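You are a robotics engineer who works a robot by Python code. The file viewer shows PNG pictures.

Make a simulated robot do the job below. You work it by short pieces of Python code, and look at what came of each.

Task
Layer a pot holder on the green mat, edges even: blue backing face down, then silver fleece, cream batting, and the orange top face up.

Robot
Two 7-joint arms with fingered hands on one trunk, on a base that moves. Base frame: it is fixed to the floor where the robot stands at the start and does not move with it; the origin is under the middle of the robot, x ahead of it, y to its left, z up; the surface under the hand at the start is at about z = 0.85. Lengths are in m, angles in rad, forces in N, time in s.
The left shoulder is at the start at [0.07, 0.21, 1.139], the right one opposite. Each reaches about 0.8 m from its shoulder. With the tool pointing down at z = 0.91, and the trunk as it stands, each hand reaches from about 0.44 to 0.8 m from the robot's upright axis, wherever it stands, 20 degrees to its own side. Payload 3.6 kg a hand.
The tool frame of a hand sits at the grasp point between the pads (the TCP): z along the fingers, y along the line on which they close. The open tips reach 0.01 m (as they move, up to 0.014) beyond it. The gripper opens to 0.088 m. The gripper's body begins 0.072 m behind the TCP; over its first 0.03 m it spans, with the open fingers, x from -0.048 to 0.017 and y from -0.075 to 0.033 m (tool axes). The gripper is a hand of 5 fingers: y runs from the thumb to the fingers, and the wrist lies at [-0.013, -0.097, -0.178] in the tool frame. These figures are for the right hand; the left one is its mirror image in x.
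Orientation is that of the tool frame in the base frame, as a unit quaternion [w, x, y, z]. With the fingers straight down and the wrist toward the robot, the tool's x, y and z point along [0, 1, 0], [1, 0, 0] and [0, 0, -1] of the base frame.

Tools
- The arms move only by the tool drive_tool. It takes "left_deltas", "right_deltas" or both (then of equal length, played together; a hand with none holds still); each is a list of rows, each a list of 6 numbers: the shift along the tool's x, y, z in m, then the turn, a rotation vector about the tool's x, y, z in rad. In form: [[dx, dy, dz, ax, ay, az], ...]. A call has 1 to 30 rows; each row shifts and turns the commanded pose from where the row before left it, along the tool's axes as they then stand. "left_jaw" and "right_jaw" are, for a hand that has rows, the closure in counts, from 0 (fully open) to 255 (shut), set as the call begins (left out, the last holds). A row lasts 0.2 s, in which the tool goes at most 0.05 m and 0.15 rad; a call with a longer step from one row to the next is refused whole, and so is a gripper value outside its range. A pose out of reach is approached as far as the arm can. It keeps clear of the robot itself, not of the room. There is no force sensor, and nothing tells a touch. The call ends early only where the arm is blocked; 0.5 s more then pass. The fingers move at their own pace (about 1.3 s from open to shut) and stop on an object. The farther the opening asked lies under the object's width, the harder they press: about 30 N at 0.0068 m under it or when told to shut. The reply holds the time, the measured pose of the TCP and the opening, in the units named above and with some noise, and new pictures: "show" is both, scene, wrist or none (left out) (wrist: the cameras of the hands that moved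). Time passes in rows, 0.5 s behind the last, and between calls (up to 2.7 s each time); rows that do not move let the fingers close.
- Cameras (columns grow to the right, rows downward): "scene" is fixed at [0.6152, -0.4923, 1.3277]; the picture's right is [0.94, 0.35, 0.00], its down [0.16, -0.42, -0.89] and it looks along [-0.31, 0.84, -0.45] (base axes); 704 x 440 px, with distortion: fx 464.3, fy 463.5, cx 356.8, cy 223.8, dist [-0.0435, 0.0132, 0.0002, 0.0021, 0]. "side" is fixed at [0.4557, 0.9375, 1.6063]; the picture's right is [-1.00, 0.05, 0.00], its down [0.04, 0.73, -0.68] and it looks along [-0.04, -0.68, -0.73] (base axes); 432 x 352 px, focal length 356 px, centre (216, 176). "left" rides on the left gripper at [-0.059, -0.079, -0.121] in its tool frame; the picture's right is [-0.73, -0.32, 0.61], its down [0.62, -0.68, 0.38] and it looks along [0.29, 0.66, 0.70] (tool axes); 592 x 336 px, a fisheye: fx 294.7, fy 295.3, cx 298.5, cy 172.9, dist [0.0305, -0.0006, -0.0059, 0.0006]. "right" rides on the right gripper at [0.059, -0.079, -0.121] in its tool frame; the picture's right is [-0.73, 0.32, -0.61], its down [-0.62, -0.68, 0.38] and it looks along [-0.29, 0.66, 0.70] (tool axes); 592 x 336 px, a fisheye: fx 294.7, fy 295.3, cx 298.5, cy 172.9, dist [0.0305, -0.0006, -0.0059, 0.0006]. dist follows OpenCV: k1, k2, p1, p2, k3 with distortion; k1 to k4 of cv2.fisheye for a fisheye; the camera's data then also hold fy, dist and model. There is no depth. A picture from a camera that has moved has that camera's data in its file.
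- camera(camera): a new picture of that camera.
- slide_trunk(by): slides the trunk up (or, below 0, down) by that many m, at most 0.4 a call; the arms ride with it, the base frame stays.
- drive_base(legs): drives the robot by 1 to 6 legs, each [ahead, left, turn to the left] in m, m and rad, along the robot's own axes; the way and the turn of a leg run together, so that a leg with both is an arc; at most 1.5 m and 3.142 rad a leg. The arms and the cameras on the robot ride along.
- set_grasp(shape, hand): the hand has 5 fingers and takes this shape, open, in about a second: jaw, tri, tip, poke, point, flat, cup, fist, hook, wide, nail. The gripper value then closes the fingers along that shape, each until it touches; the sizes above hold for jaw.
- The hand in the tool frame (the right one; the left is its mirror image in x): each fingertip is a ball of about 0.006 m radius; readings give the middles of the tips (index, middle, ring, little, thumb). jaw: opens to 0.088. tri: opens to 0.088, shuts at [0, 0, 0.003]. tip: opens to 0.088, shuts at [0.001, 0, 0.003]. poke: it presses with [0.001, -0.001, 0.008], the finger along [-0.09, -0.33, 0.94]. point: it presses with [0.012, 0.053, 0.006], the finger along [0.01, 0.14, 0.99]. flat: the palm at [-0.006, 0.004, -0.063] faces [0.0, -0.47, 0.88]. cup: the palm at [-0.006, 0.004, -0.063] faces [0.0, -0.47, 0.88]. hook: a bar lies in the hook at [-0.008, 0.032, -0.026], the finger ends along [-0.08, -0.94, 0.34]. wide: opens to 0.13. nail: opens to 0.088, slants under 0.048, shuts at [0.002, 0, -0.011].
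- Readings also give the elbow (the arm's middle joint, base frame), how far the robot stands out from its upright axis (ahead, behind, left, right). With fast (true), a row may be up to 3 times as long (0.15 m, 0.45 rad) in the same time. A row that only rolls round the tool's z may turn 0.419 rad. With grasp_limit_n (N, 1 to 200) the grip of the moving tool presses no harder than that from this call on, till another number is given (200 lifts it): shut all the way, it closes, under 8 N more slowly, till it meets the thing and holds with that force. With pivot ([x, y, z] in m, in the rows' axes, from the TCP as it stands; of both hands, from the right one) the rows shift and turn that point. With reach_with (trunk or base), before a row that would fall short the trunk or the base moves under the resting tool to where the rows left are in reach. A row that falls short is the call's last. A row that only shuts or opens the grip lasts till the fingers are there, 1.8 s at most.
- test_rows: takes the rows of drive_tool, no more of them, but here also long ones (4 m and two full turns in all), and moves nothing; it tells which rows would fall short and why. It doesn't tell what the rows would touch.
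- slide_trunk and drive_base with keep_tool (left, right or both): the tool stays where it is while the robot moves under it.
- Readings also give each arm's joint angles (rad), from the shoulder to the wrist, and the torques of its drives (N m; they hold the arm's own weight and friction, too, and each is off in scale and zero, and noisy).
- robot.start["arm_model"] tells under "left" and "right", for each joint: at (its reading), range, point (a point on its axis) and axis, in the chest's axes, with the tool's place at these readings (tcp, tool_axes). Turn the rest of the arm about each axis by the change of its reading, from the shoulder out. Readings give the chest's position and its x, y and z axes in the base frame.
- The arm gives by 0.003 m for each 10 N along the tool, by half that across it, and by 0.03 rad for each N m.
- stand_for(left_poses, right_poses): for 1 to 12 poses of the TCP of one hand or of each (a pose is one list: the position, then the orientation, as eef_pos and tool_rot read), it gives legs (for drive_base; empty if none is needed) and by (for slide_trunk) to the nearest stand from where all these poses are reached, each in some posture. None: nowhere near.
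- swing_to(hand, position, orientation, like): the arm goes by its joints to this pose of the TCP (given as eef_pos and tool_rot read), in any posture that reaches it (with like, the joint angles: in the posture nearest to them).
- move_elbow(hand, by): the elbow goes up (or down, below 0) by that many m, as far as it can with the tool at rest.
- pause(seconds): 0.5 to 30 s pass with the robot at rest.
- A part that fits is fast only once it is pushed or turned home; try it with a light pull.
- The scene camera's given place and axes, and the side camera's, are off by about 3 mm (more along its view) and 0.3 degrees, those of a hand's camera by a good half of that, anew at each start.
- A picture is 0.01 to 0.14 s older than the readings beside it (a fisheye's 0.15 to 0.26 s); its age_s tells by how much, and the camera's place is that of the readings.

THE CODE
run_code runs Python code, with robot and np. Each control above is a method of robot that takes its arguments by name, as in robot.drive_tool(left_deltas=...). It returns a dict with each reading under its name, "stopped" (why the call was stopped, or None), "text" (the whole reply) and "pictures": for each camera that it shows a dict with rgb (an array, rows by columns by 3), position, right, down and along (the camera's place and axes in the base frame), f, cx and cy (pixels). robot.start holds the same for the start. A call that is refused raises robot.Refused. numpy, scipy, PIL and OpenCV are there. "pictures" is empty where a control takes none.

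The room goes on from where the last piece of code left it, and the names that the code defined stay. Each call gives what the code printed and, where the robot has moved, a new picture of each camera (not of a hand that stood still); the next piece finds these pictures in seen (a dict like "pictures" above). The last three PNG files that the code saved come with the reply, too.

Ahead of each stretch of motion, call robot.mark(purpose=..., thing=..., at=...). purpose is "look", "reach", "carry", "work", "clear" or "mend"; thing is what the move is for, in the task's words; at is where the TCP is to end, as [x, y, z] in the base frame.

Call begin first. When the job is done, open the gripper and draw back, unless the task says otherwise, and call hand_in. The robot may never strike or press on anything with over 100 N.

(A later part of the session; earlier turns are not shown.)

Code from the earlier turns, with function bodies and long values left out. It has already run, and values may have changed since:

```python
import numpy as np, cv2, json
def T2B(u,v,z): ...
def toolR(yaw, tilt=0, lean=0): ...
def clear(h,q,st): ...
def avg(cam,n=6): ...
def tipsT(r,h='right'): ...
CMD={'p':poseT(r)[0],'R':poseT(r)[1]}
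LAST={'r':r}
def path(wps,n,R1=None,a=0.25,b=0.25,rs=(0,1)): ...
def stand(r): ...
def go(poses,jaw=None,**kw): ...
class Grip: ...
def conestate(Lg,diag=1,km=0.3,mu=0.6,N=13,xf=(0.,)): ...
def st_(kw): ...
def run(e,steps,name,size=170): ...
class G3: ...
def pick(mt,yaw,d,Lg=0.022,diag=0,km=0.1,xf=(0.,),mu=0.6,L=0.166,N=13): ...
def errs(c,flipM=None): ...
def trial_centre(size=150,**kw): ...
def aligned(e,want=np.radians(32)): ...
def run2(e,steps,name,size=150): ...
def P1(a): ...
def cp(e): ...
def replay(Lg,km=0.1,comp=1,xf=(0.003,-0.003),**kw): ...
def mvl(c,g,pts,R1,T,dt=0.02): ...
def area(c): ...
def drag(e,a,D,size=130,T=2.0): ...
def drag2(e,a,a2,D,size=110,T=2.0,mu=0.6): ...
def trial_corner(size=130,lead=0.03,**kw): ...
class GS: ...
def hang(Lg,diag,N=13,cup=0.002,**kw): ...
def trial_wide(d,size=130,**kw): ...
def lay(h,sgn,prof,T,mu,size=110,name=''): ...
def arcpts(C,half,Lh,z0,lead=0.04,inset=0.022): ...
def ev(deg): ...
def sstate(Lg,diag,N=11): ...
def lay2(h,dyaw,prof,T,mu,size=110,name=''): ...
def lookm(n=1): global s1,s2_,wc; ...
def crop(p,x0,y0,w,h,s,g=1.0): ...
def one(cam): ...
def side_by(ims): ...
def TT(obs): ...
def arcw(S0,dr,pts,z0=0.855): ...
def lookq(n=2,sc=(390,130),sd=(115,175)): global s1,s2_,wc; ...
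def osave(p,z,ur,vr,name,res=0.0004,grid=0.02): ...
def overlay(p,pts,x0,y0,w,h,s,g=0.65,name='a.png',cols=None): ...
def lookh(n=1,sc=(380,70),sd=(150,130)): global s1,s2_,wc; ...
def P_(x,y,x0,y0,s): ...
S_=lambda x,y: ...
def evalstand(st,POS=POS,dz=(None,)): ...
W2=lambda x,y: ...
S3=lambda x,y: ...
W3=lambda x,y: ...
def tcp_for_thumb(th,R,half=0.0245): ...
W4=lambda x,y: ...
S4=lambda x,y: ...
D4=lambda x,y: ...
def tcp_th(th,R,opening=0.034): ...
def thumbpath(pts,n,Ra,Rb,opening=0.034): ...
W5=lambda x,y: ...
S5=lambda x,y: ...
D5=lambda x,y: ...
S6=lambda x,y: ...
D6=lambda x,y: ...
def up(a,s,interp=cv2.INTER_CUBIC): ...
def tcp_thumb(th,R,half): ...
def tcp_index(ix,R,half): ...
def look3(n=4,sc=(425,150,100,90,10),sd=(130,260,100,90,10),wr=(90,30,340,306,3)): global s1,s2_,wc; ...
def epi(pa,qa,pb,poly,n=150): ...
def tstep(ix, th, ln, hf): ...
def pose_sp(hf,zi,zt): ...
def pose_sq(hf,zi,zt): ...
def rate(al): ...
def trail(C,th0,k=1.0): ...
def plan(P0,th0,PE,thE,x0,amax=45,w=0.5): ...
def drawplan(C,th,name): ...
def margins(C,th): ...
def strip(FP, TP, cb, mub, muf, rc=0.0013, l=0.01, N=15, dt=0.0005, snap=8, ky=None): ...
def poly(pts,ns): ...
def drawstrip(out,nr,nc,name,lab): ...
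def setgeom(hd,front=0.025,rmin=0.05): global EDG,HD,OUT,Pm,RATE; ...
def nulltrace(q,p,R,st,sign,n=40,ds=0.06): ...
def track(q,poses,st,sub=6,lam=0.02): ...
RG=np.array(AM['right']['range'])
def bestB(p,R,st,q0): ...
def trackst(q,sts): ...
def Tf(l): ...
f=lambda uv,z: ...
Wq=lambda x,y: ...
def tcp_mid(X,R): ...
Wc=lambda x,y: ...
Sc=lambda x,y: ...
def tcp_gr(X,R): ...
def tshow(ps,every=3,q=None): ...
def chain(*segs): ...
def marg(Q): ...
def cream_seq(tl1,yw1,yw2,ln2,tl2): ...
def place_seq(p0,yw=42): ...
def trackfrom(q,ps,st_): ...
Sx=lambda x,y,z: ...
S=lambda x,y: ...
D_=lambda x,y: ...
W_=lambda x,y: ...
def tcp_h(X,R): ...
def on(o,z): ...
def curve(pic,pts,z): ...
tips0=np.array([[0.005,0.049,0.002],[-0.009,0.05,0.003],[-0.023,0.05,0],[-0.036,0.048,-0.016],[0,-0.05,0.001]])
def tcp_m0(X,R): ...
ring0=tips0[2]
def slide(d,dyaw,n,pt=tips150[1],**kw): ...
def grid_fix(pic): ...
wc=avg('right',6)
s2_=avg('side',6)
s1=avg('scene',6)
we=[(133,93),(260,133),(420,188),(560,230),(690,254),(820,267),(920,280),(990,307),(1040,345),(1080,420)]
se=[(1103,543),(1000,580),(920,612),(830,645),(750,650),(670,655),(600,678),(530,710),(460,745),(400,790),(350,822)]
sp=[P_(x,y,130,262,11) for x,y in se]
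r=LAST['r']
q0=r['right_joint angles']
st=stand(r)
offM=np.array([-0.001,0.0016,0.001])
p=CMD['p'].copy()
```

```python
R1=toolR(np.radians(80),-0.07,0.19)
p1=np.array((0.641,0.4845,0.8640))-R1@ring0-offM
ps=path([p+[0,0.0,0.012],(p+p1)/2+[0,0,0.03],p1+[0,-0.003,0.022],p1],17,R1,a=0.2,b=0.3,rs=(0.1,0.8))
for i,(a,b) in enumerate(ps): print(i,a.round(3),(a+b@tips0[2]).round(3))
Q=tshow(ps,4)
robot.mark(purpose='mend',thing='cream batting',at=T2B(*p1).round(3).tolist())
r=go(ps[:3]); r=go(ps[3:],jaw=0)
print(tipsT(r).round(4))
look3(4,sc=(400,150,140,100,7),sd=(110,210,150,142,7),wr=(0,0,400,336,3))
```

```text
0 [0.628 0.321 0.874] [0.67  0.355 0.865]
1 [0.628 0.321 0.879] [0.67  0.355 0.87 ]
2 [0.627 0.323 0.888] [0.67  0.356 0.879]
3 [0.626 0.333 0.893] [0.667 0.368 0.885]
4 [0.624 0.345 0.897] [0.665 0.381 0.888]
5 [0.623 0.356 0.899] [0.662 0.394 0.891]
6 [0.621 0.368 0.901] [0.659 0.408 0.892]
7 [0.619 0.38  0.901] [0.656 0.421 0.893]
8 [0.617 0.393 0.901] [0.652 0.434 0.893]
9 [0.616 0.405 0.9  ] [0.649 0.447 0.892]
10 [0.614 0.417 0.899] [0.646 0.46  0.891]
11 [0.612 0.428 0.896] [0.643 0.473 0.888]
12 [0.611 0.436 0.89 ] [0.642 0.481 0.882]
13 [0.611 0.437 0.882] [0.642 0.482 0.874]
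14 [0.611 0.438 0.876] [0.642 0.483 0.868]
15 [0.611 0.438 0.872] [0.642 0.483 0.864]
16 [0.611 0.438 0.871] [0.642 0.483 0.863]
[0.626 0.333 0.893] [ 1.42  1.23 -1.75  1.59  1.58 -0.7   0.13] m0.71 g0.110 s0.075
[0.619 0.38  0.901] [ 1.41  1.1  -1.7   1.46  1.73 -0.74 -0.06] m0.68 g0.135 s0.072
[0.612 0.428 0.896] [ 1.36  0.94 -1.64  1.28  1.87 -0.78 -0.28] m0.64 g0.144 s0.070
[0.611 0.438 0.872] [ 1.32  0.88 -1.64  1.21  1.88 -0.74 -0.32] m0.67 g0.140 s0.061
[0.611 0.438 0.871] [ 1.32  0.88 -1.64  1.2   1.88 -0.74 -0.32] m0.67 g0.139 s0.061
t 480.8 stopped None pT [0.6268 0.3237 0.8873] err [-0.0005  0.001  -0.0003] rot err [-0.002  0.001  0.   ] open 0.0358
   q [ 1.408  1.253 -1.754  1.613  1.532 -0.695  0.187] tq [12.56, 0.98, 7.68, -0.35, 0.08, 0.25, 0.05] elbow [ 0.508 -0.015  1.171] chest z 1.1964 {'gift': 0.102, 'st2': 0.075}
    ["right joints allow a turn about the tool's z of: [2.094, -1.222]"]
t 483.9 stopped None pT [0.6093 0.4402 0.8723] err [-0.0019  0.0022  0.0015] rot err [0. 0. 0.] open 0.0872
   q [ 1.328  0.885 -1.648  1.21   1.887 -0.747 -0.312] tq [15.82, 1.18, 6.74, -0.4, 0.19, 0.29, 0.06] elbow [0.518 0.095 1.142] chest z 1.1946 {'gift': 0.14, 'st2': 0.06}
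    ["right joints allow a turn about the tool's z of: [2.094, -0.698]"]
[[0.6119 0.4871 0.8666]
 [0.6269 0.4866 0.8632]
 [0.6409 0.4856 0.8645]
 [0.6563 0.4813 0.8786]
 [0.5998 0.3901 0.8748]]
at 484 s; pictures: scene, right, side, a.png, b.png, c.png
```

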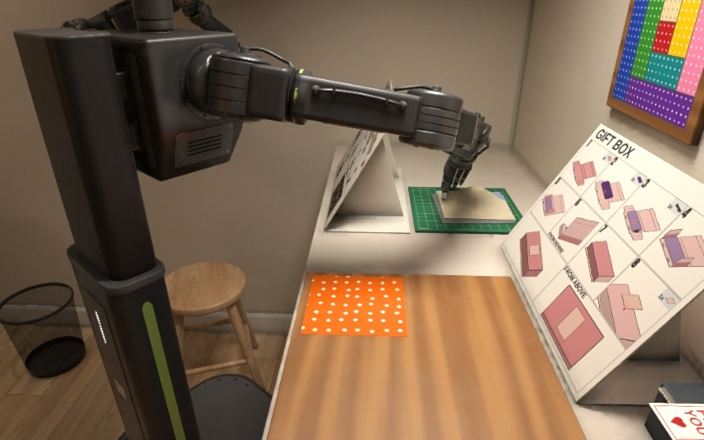

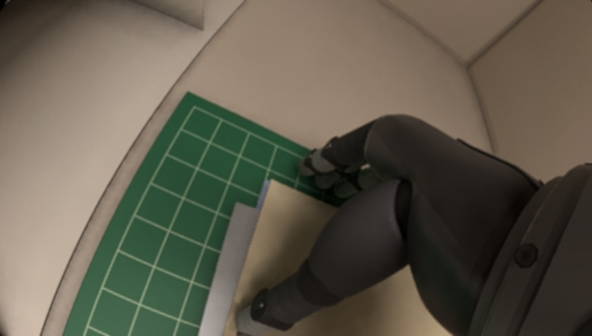

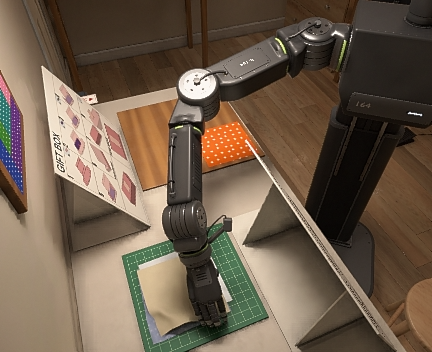

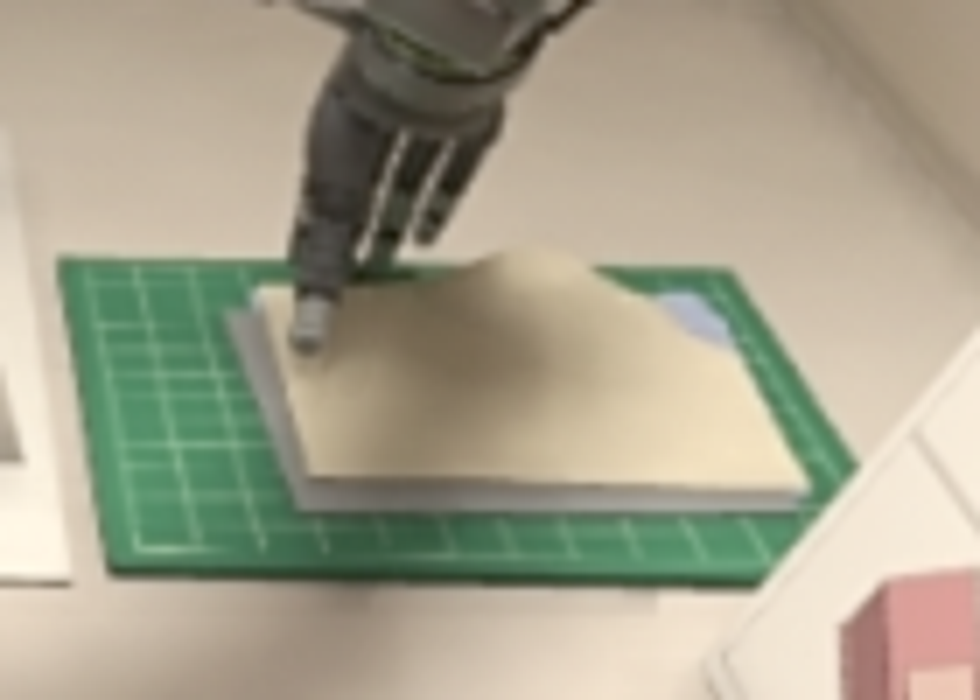

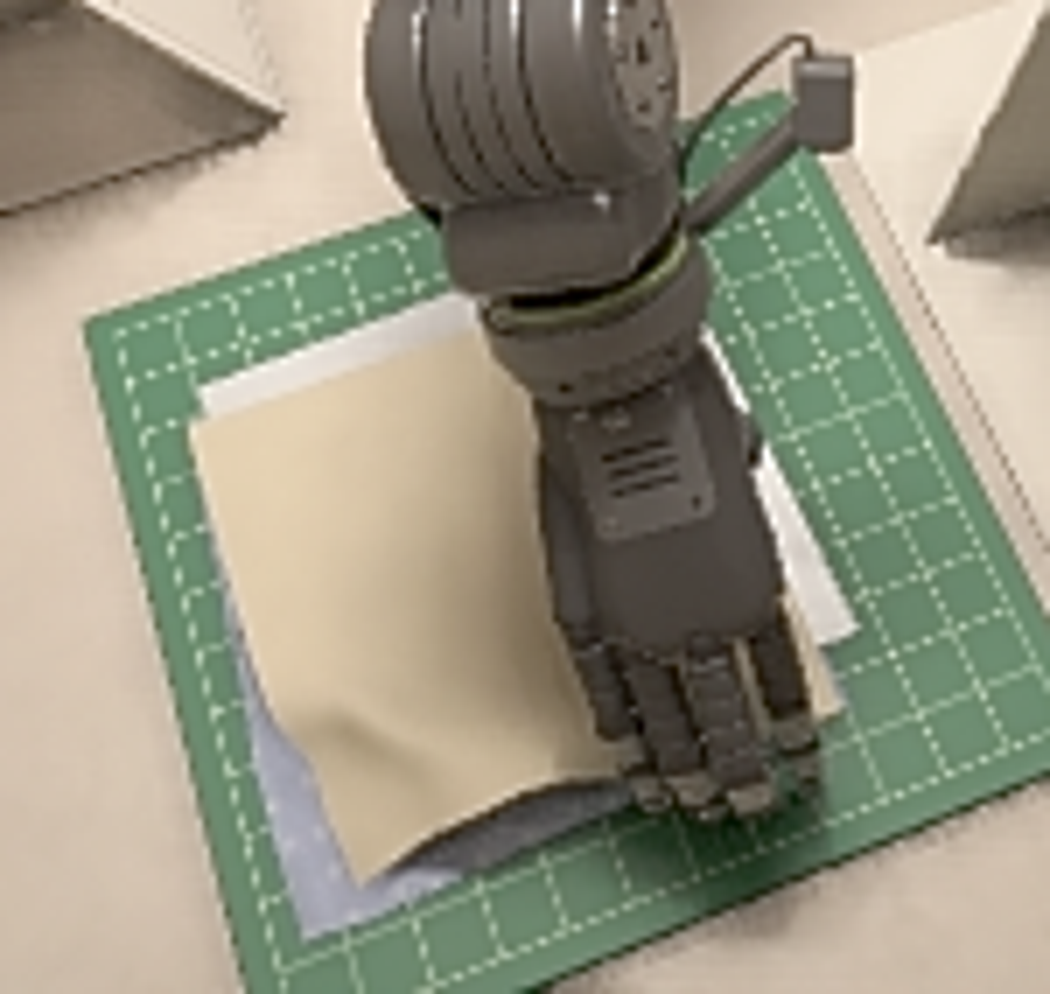

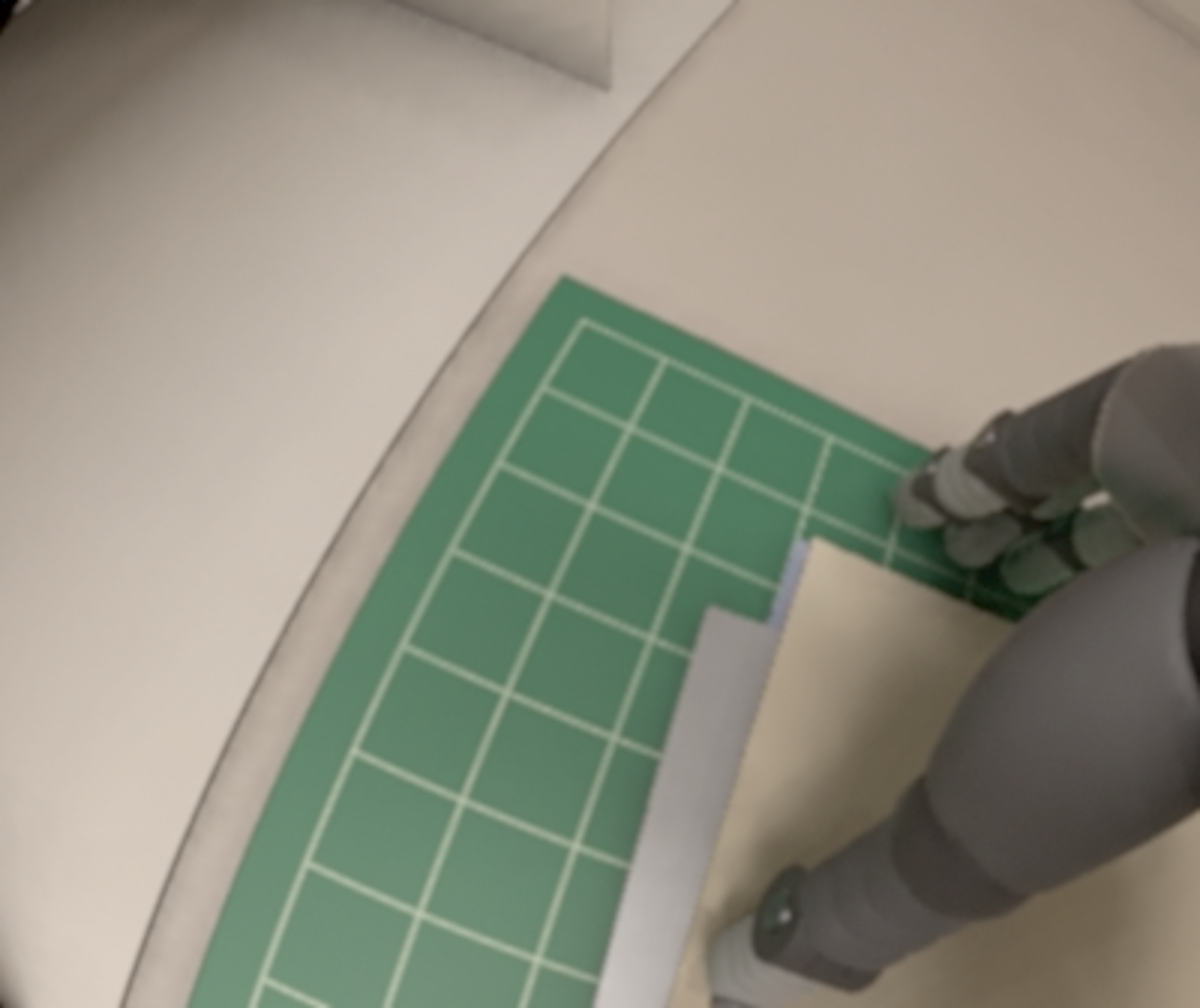

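```python
p=CMD['p'].copy()
ps=path([p+[0,-0.018,0]],7,None)
robot.mark(purpose='mend',thing='cream batting',at=T2B(*ps[-1][0]).round(3).tolist())
r=go(ps); print(tipsT(r).round(4))
look3(4,sc=(400,150,140,100,7),sd=(110,210,150,142,7),wr=(0,0,400,336,3))
```

```text
t 485.6 stopped None pT [0.6102 0.4226 0.8718] err [-0.001   0.0026  0.001 ] rot err [0. 0. 0.] open 0.0872
   q [ 1.318  0.944 -1.644  1.269  1.878 -0.738 -0.312] tq [15.14, 2.32, 7.04, -0.18, 0.24, 0.17, 0.05] elbow [0.515 0.077 1.14 ] chest z 1.1946 {'gift': 0.132, 'st2': 0.071}
    ["right joints allow a turn about the tool's z of: [2.269, -0.698]"]
[[0.6128 0.4694 0.8661]
 [0.6275 0.4703 0.8634]
 [0.6418 0.4679 0.864 ]
 [0.6572 0.4637 0.8781]
 [0.6007 0.3725 0.8743]]
at 486 s; pictures: scene, right, side, a.png, b.png, c.png
```

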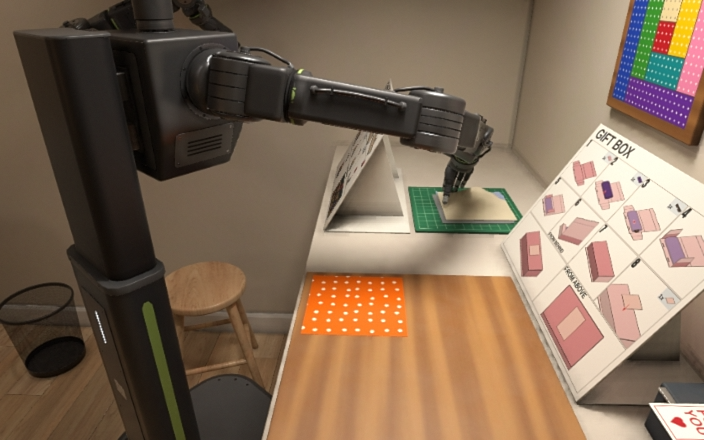

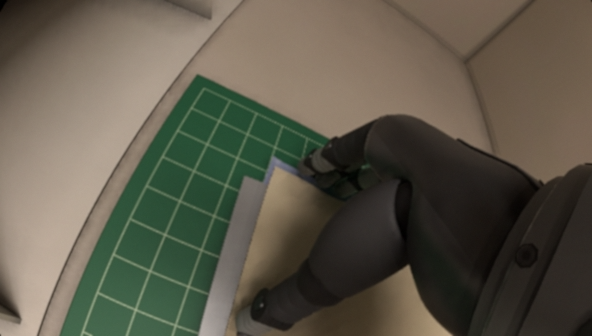

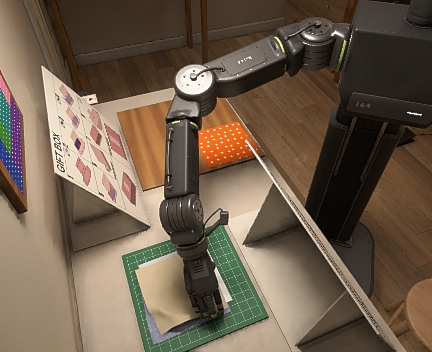

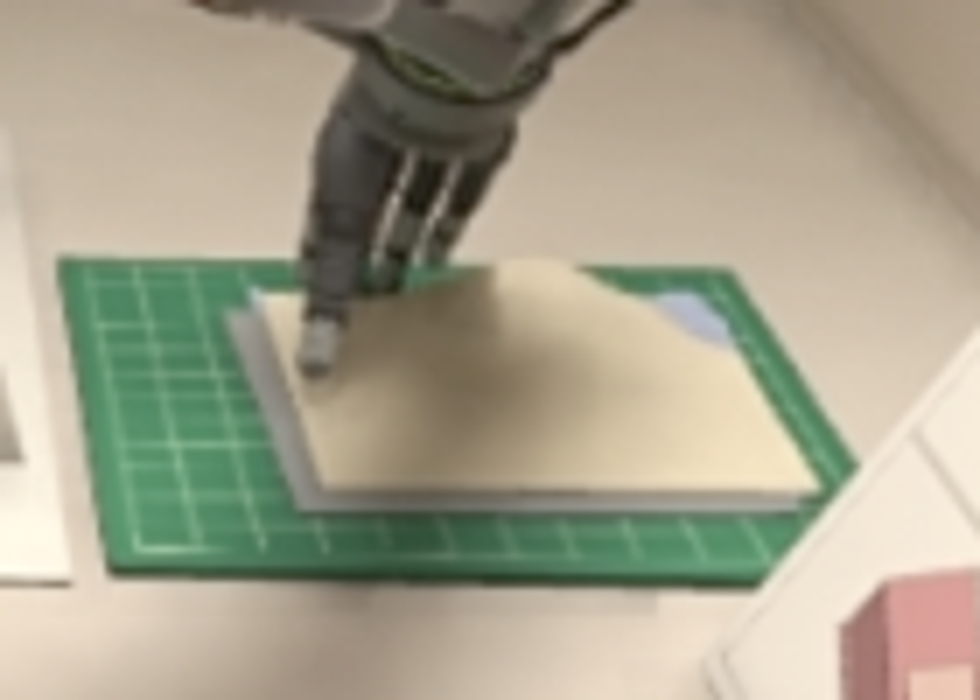

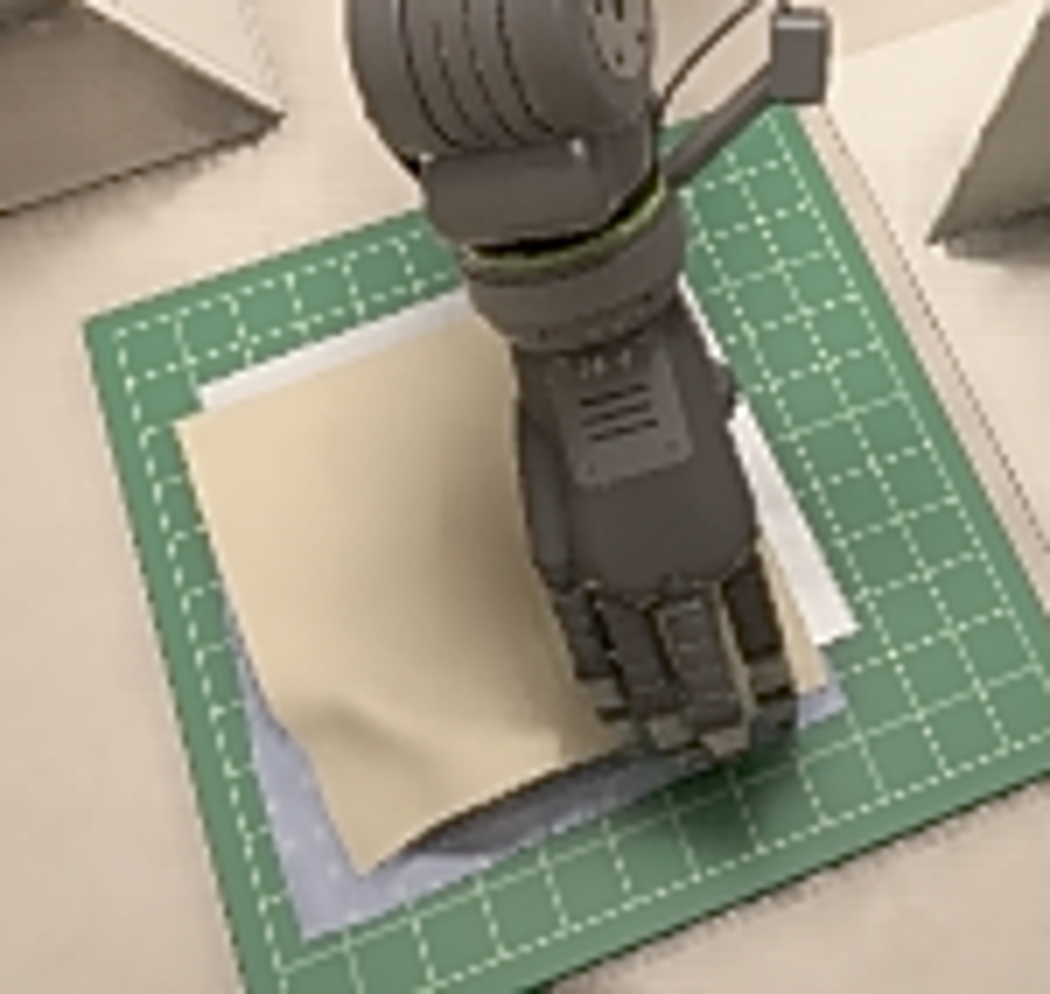

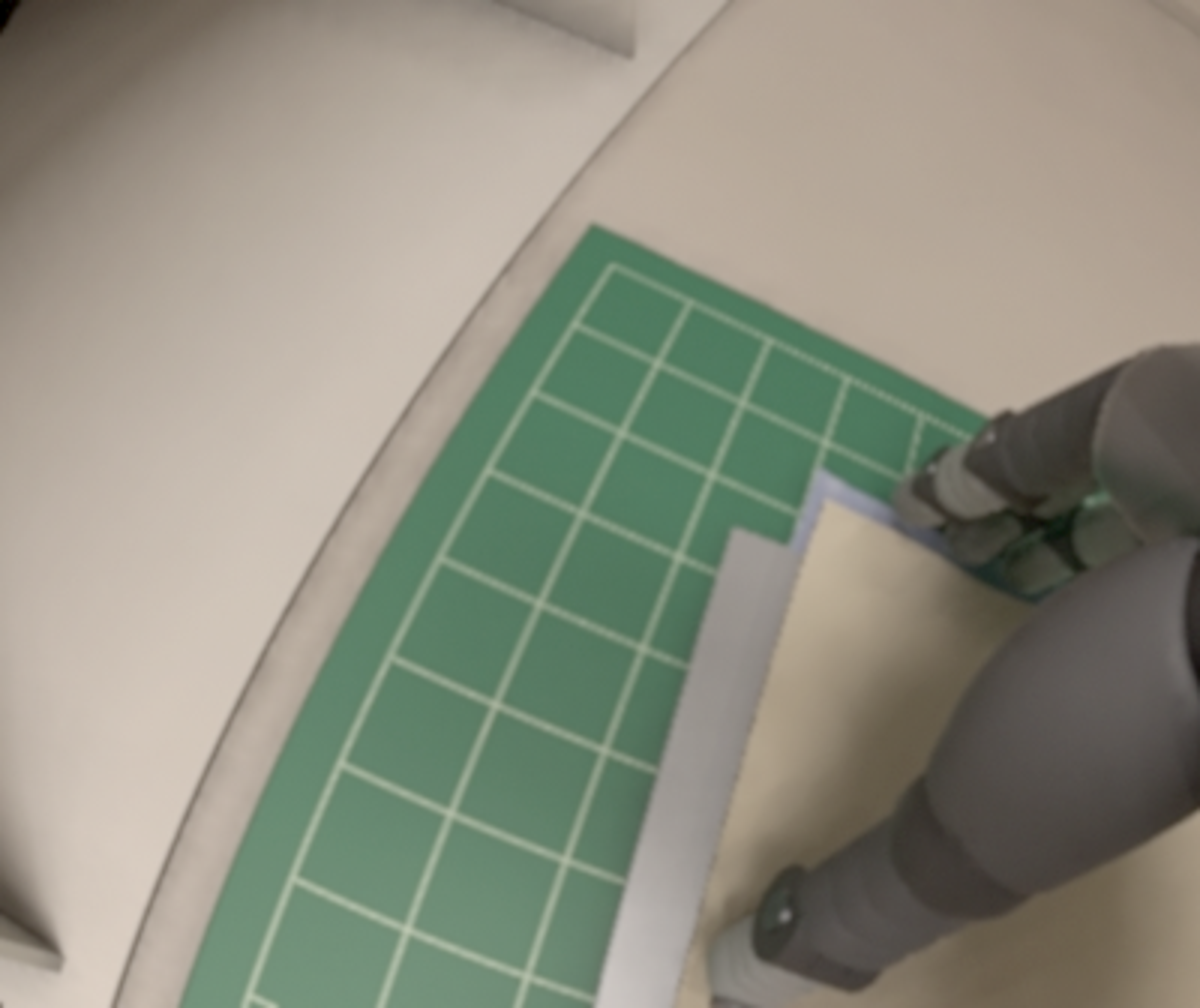

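```python
print('cream A',on(W_(829,499),0.860),'D',on(S(326,487),0.861),'(before',on(S(309,476),0.861),') C',on(D_(177,425),0.861),on(S(824,490),0.861),'B',on(D_(362,874),0.858))
print('silver A',on(W_(735,527),0.857),'D',on(S(297,510),0.857),'C',on(D_(194,388),0.857),'blue A',on(W_(819,470),0.856))
osave(s2_,0.860,(0.56,0.79),(0.27,0.50),'a.png',0.00025,0.02)
```

```text
cream A [0.5976 0.4623 0.86  ] D [0.5986 0.2992 0.861 ] (before [0.5942 0.3074 0.861 ] ) C [0.758 0.306 0.861] [0.762  0.3024 0.861 ] B [0.7409 0.4645 0.858 ]
silver A [0.5819 0.4488 0.857 ] D [0.5883 0.29   0.857 ] C [0.7499 0.2924 0.857 ] blue A [0.5945 0.4709 0.856 ]
at 486 s; pictures: a.png
```

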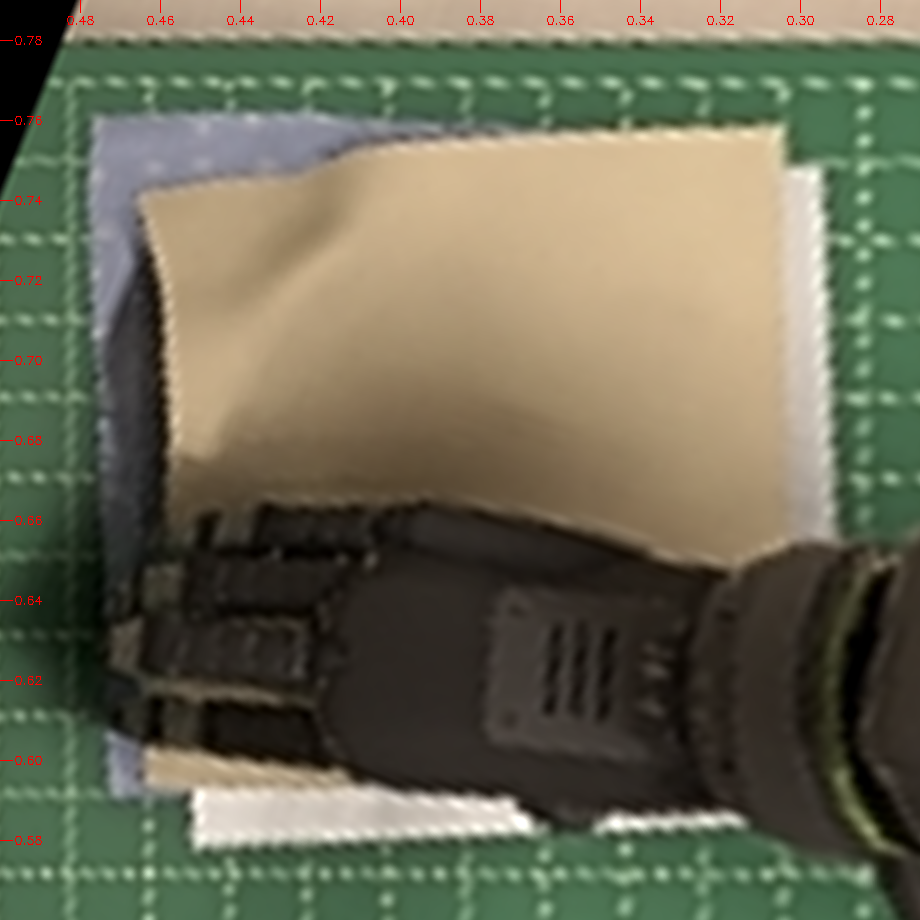

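```python
p=CMD['p'].copy()
ps=path([p+[0.001,-0.0150,0.0006]],6,None)
robot.mark(purpose='mend',thing='cream batting',at=T2B(*ps[-1][0]).round(3).tolist())
r=go(ps); print(tipsT(r).round(4))
look3(4,sc=(400,150,140,100,7),sd=(110,210,150,142,7),wr=(0,0,400,336,3))
```

```text
t 487.1 stopped None pT [0.6101 0.4058 0.8723] err [-0.002   0.0008  0.0009] rot err [0. 0. 0.] open 0.0872
   q [ 1.316  0.988 -1.655  1.307  1.888 -0.728 -0.328] tq [14.55, 2.51, 7.05, -0.3, 0.21, 0.18, 0.05] elbow [0.517 0.063 1.148] chest z 1.1977 {'gift': 0.125, 'st2': 0.069}
    ["right joints allow a turn about the tool's z of: [2.269, -0.873]"]
[[0.6128 0.4527 0.8666]
 [0.6274 0.4536 0.8639]
 [0.6417 0.4512 0.8645]
 [0.6571 0.4469 0.8786]
 [0.6006 0.3557 0.8748]]
at 487 s; pictures: scene, right, side, a.png, b.png, c.png
```

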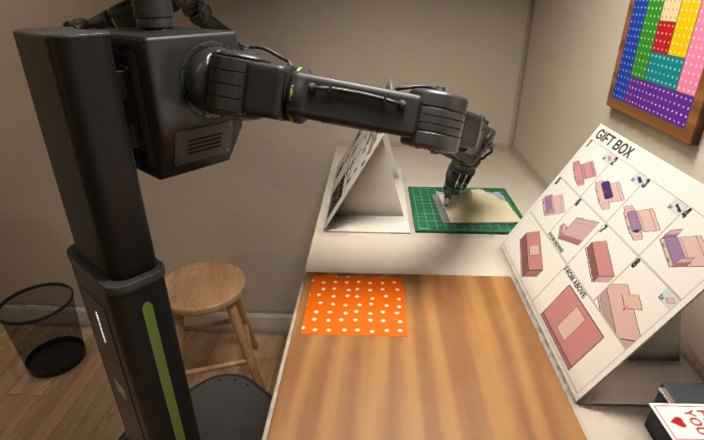

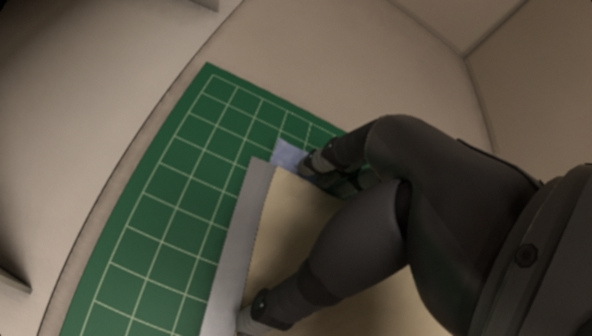

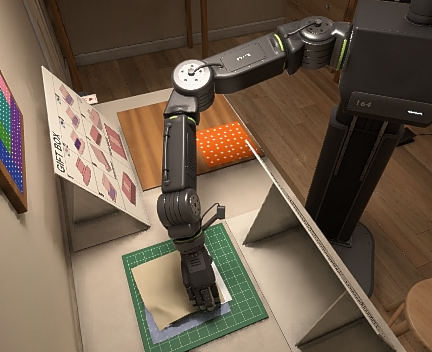

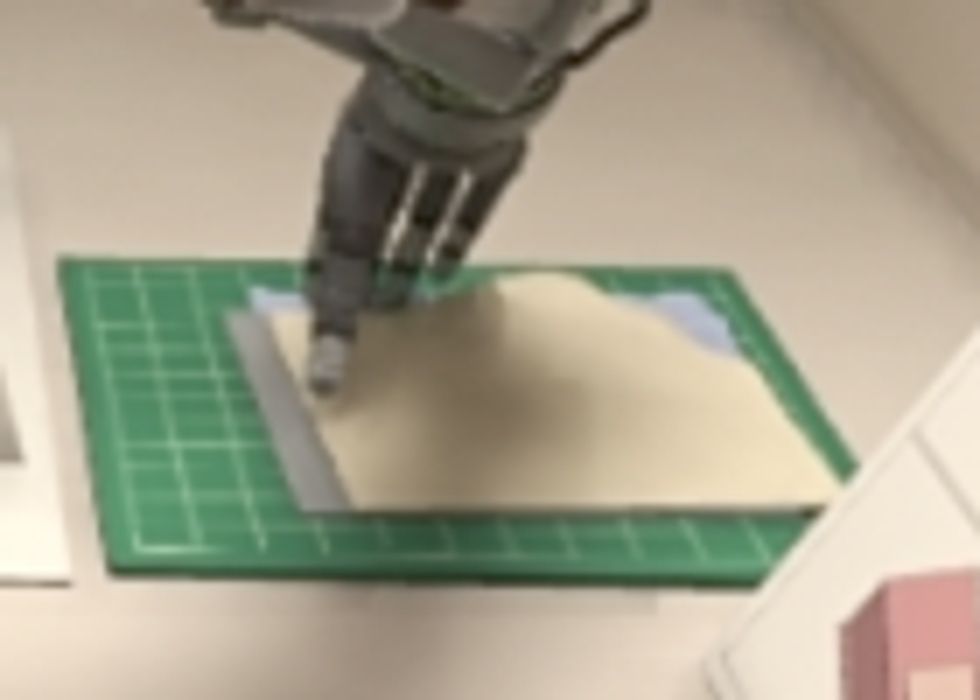

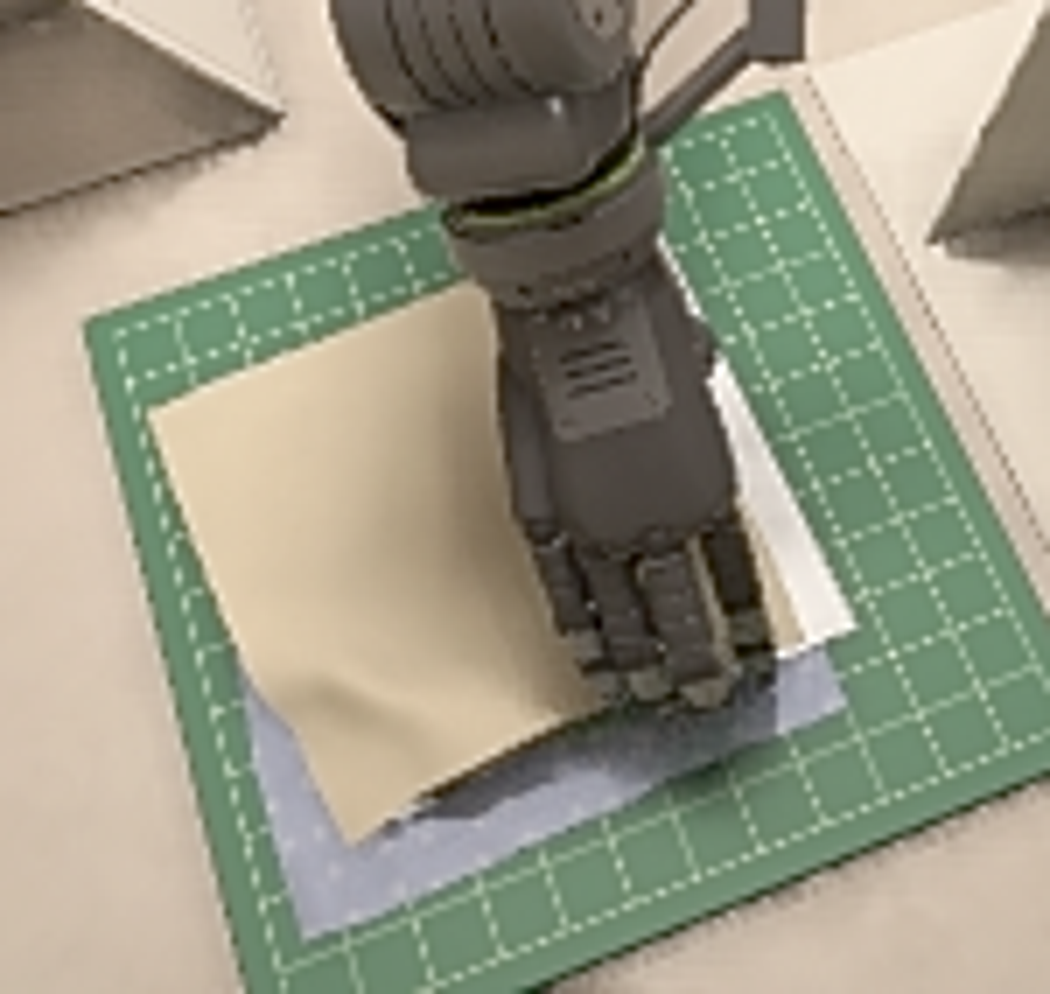

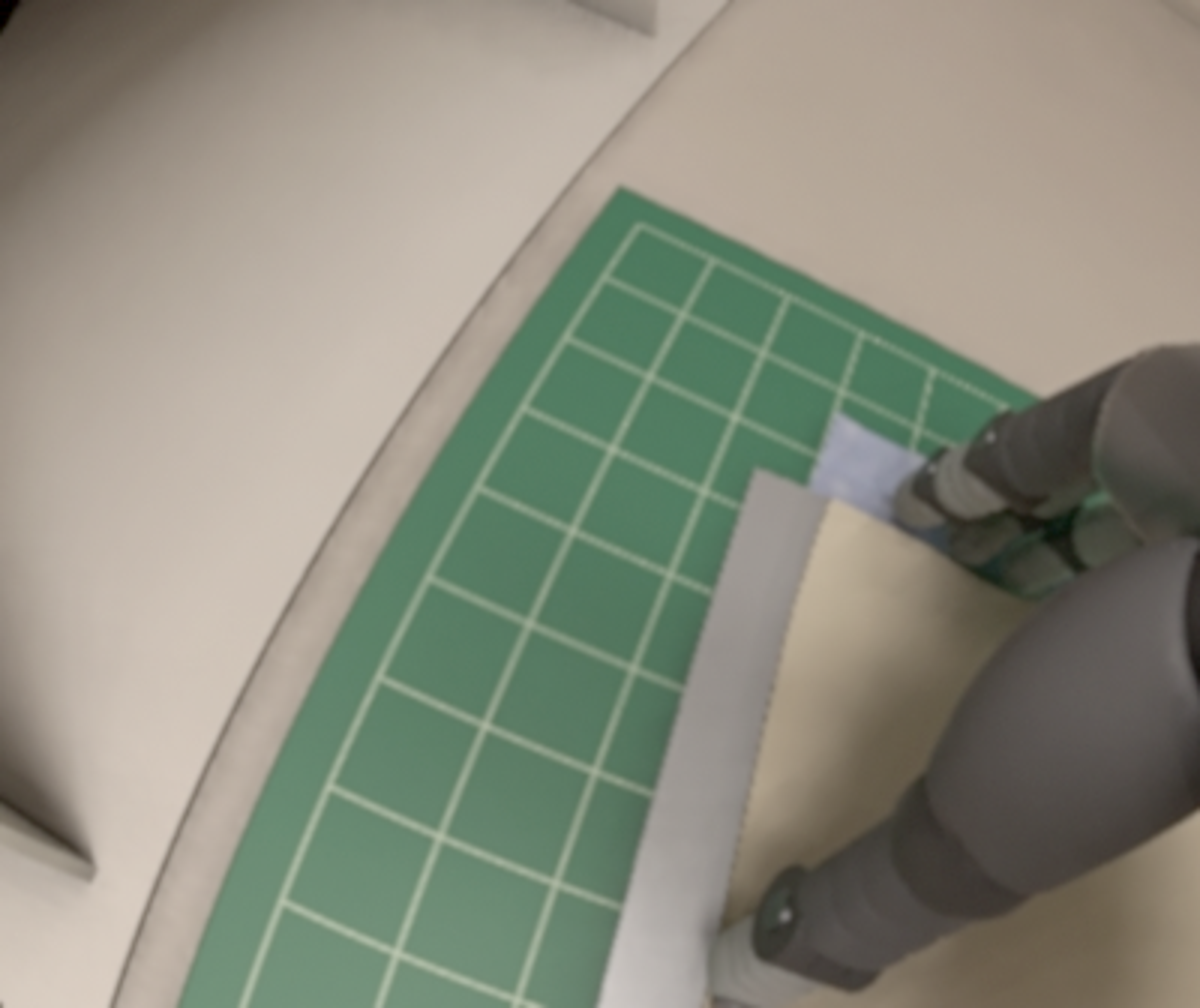

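```python
print('cream A',on(W_(832,501),0.860),'D',on(S(353,508),0.861),'C',on(D_(146,412),0.860),'B',on(D_(352,846),0.859))
print('silver A',on(W_(756,468),0.857),on(D_(857,627),0.857),'D',on(S(298,510),0.857),'blue A',on(W_(837,411),0.856),on(D_(847,706),0.856))
osave(s2_,0.860,(0.56,0.79),(0.27,0.50),'a.png',0.00025,0.02)
osave(s1,0.860,(0.56,0.79),(0.27,0.50),'b.png',0.00025,0.02)
```

```text
cream A [0.5982 0.4469 0.86  ] D [0.6052 0.2839 0.861 ] C [0.7665 0.297  0.86  ] B [0.7414 0.4562 0.859 ]
silver A [0.5814 0.4485 0.857 ] [0.5779 0.4497 0.857 ] D [0.5886 0.29   0.857 ] blue A [0.5939 0.473  0.856 ] [0.5905 0.4709 0.856 ]
at 487 s; pictures: a.png, b.png
```

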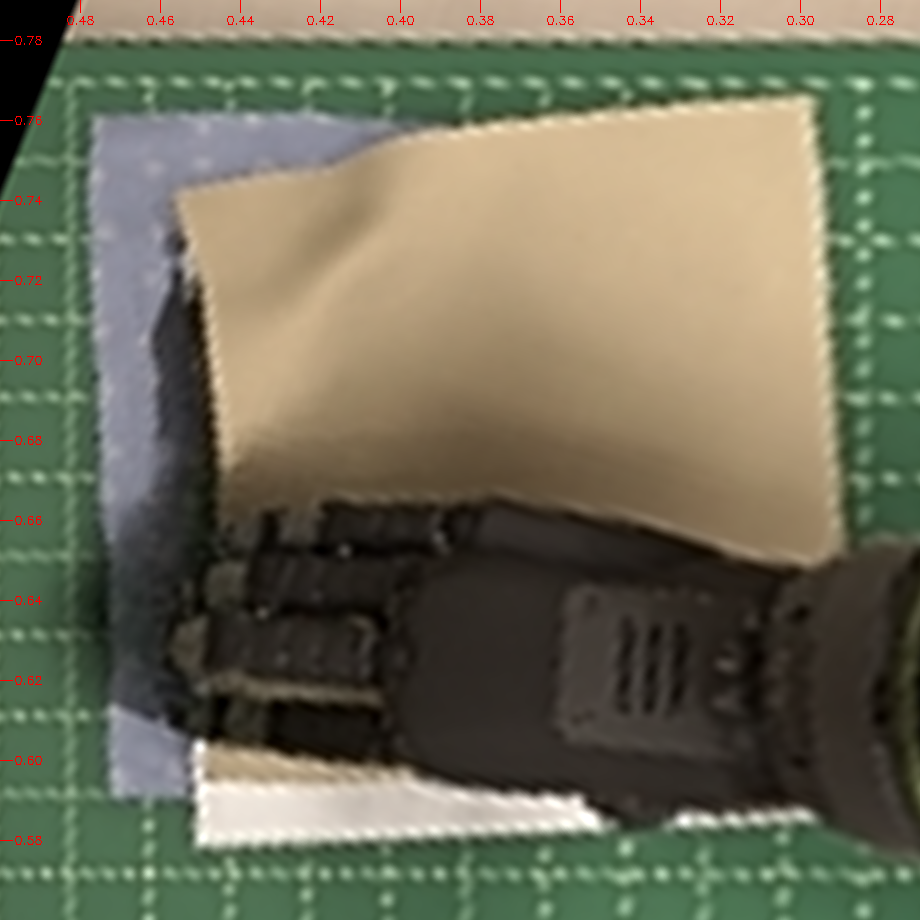

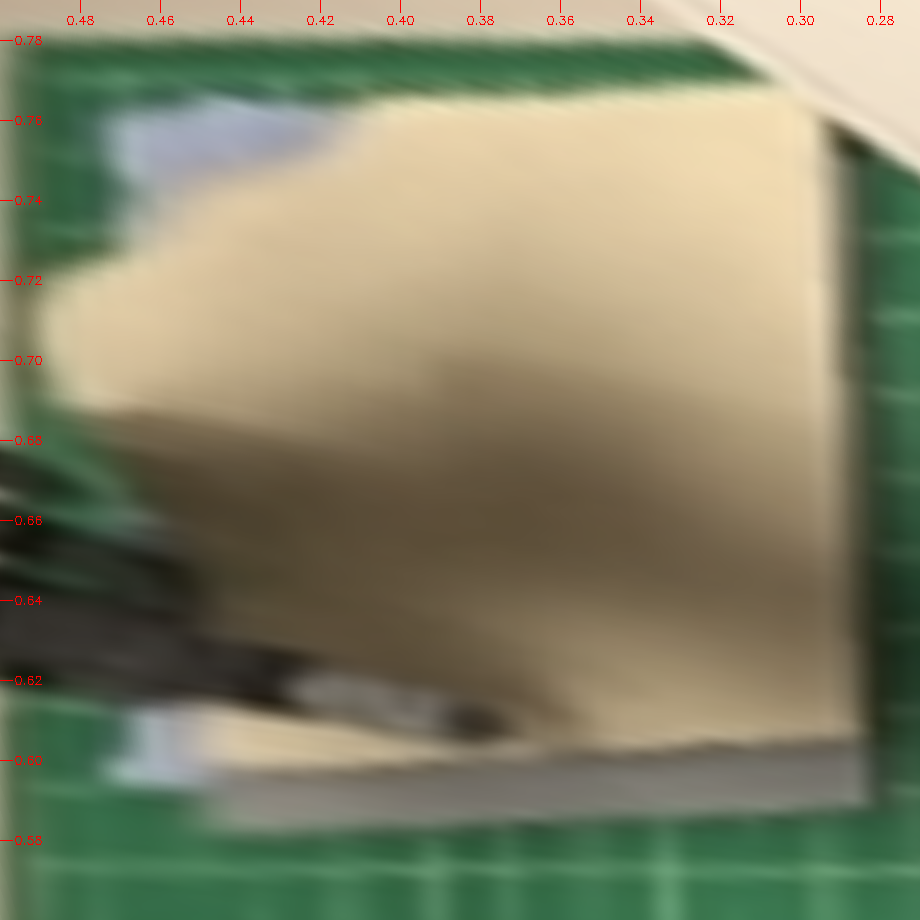

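```python
r=LAST['r']; q0=r['right_joint angles']; st=stand(r); p=CMD['p'].copy()
offM=np.array([-0.001,0.0012,0.001]); idx0=tips0[0]
for yaw in (25,32,40):
  for tilt,lean in ((-0.09,-0.05),):
        R1=toolR(np.radians(yaw),tilt,lean)
        p1=np.array((0.7725,0.374,0.8638))-R1@idx0-offM
        ps=path([p+[0,0.004,0.012],p+[0.02,-0.005,0.04],p1+[-0.012,0.006,0.035],p1+[0,0,0.012],p1],20,R1,rs=(0.12,0.82))
        Q=track(q0,ps,st); c=[clear('right',q,st) for q in Q[2::2]]+[clear('right',Q[-1],st)]
        print(yaw,tilt,lean,Q[-1].round(2),'g%.3f s%.3f'%(min(x['gift'] for x in c),min(x['st2'] for x in c)),'marg',np.minimum(Q-RG[:,0],RG[:,1]-Q).min().round(2),(p1+offM+tips0@R1.T).round(4).tolist())
```

```text
25 -0.09 -0.05 [ 1.46  0.96 -1.87  1.23  1.11 -0.84  0.98] g0.091 s0.072 marg 0.5 [[0.7725, 0.374, 0.8638], [0.7793, 0.3617, 0.8634], [0.7855, 0.3493, 0.8671], [0.7902, 0.338, 0.8838], [0.6853, 0.3279, 0.8739]]
32 -0.09 -0.05 [ 1.45  0.99 -1.86  1.22  1.18 -0.77  0.8 ] g0.084 s0.072 marg 0.57 [[0.7725, 0.374, 0.8638], [0.7808, 0.3626, 0.8634], [0.7884, 0.3511, 0.8671], [0.7944, 0.3405, 0.8838], [0.6916, 0.3176, 0.8739]]
40 -0.09 -0.05 [ 1.44  1.01 -1.84  1.19  1.29 -0.7   0.56] g0.074 s0.072 marg 0.63 [[0.7725, 0.374, 0.8638], [0.7823, 0.3639, 0.8634], [0.7914, 0.3535, 0.8671], [0.7989, 0.3438, 0.8838], [0.7002, 0.3069, 0.8739]]
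at 487 s; pictures: none, as the robot has not moved
```

```python
print(on((s2_,(74,250)),0.85),on((s2_,(88,345)),0.85))
R1=toolR(np.radians(32),-0.09,-0.05)
p1=np.array((0.7725,0.374,0.8640))-R1@idx0-offM
ps=path([p+[0,0.004,0.012],p+[0.02,-0.005,0.04],p1+[-0.012,0.006,0.035],p1+[0,0,0.012],p1],20,R1,rs=(0.12,0.82))
for i,(a,b) in enumerate(ps): print(i,(a+tips0@b.T)[[0,2,4]].round(3).tolist())
assert min(on((s2_,(74,250)),0.85)[0],on((s2_,(88,345)),0.85)[0])>0.87
robot.mark(purpose='mend',thing='cream batting',at=T2B(*p1).round(3).tolist())
r=go(ps); print(tipsT(r).round(4))
look3(4,sc=(400,150,140,100,7),sd=(110,210,150,142,7),wr=(0,0,400,336,3))
```

```text
[0.8831 0.1918 0.85  ] [0.8833 0.4267 0.85  ]
0 [[0.615, 0.455, 0.868], [0.643, 0.45, 0.865], [0.603, 0.356, 0.875]]
1 [[0.615, 0.456, 0.872], [0.643, 0.452, 0.868], [0.603, 0.358, 0.879]]
2 [[0.615, 0.458, 0.878], [0.643, 0.454, 0.875], [0.603, 0.36, 0.885]]
3 [[0.617, 0.457, 0.887], [0.645, 0.453, 0.883], [0.605, 0.359, 0.894]]
4 [[0.625, 0.455, 0.896], [0.653, 0.449, 0.893], [0.608, 0.357, 0.904]]
5 [[0.638, 0.45, 0.905], [0.665, 0.442, 0.902], [0.613, 0.355, 0.913]]
6 [[0.653, 0.443, 0.905], [0.679, 0.434, 0.904], [0.62, 0.35, 0.915]]
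7 [[0.668, 0.436, 0.905], [0.693, 0.424, 0.904], [0.628, 0.346, 0.915]]
8 [[0.683, 0.428, 0.904], [0.707, 0.414, 0.904], [0.636, 0.341, 0.915]]
9 [[0.698, 0.42, 0.903], [0.721, 0.404, 0.904], [0.644, 0.337, 0.915]]
10 [[0.712, 0.411, 0.903], [0.734, 0.393, 0.903], [0.652, 0.333, 0.914]]
11 [[0.727, 0.402, 0.902], [0.747, 0.383, 0.903], [0.66, 0.329, 0.913]]
12 [[0.741, 0.393, 0.9], [0.76, 0.372, 0.903], [0.669, 0.326, 0.912]]
13 [[0.755, 0.384, 0.899], [0.772, 0.362, 0.902], [0.678, 0.322, 0.91]]
14 [[0.767, 0.376, 0.894], [0.783, 0.353, 0.897], [0.686, 0.32, 0.904]]
15 [[0.772, 0.374, 0.883], [0.788, 0.351, 0.887], [0.691, 0.317, 0.894]]
16 [[0.774, 0.373, 0.875], [0.789, 0.35, 0.878], [0.693, 0.316, 0.885]]
17 [[0.774, 0.373, 0.868], [0.789, 0.35, 0.871], [0.693, 0.316, 0.878]]
18 [[0.774, 0.373, 0.864], [0.789, 0.35, 0.868], [0.693, 0.316, 0.874]]
19 [[0.774, 0.373, 0.863], [0.789, 0.35, 0.866], [0.693, 0.316, 0.873]]
t 491.5 stopped None pT [0.7342 0.343  0.8704] err [-0.0006  0.0001  0.0008] rot err [0.001 0.001 0.   ] open 0.0872
   q [ 1.477  0.99  -1.89   1.229  1.194 -0.764  0.808] tq [14.94, 0.29, 6.32, -1.09, -0.22, 0.25, 0.12] elbow [0.522 0.067 1.168] chest z 1.1948 {'gift': 0.083, 'st2': 0.094}
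    ["right joints allow a turn about the tool's z of: [1.396, -1.047]"]
[[0.771  0.3717 0.8625]
 [0.7818 0.3613 0.8632]
 [0.7896 0.3498 0.8672]
 [0.7952 0.339  0.8847]
 [0.6909 0.3163 0.8738]]
at 492 s; pictures: scene, right, side, a.png, b.png, c.png
```

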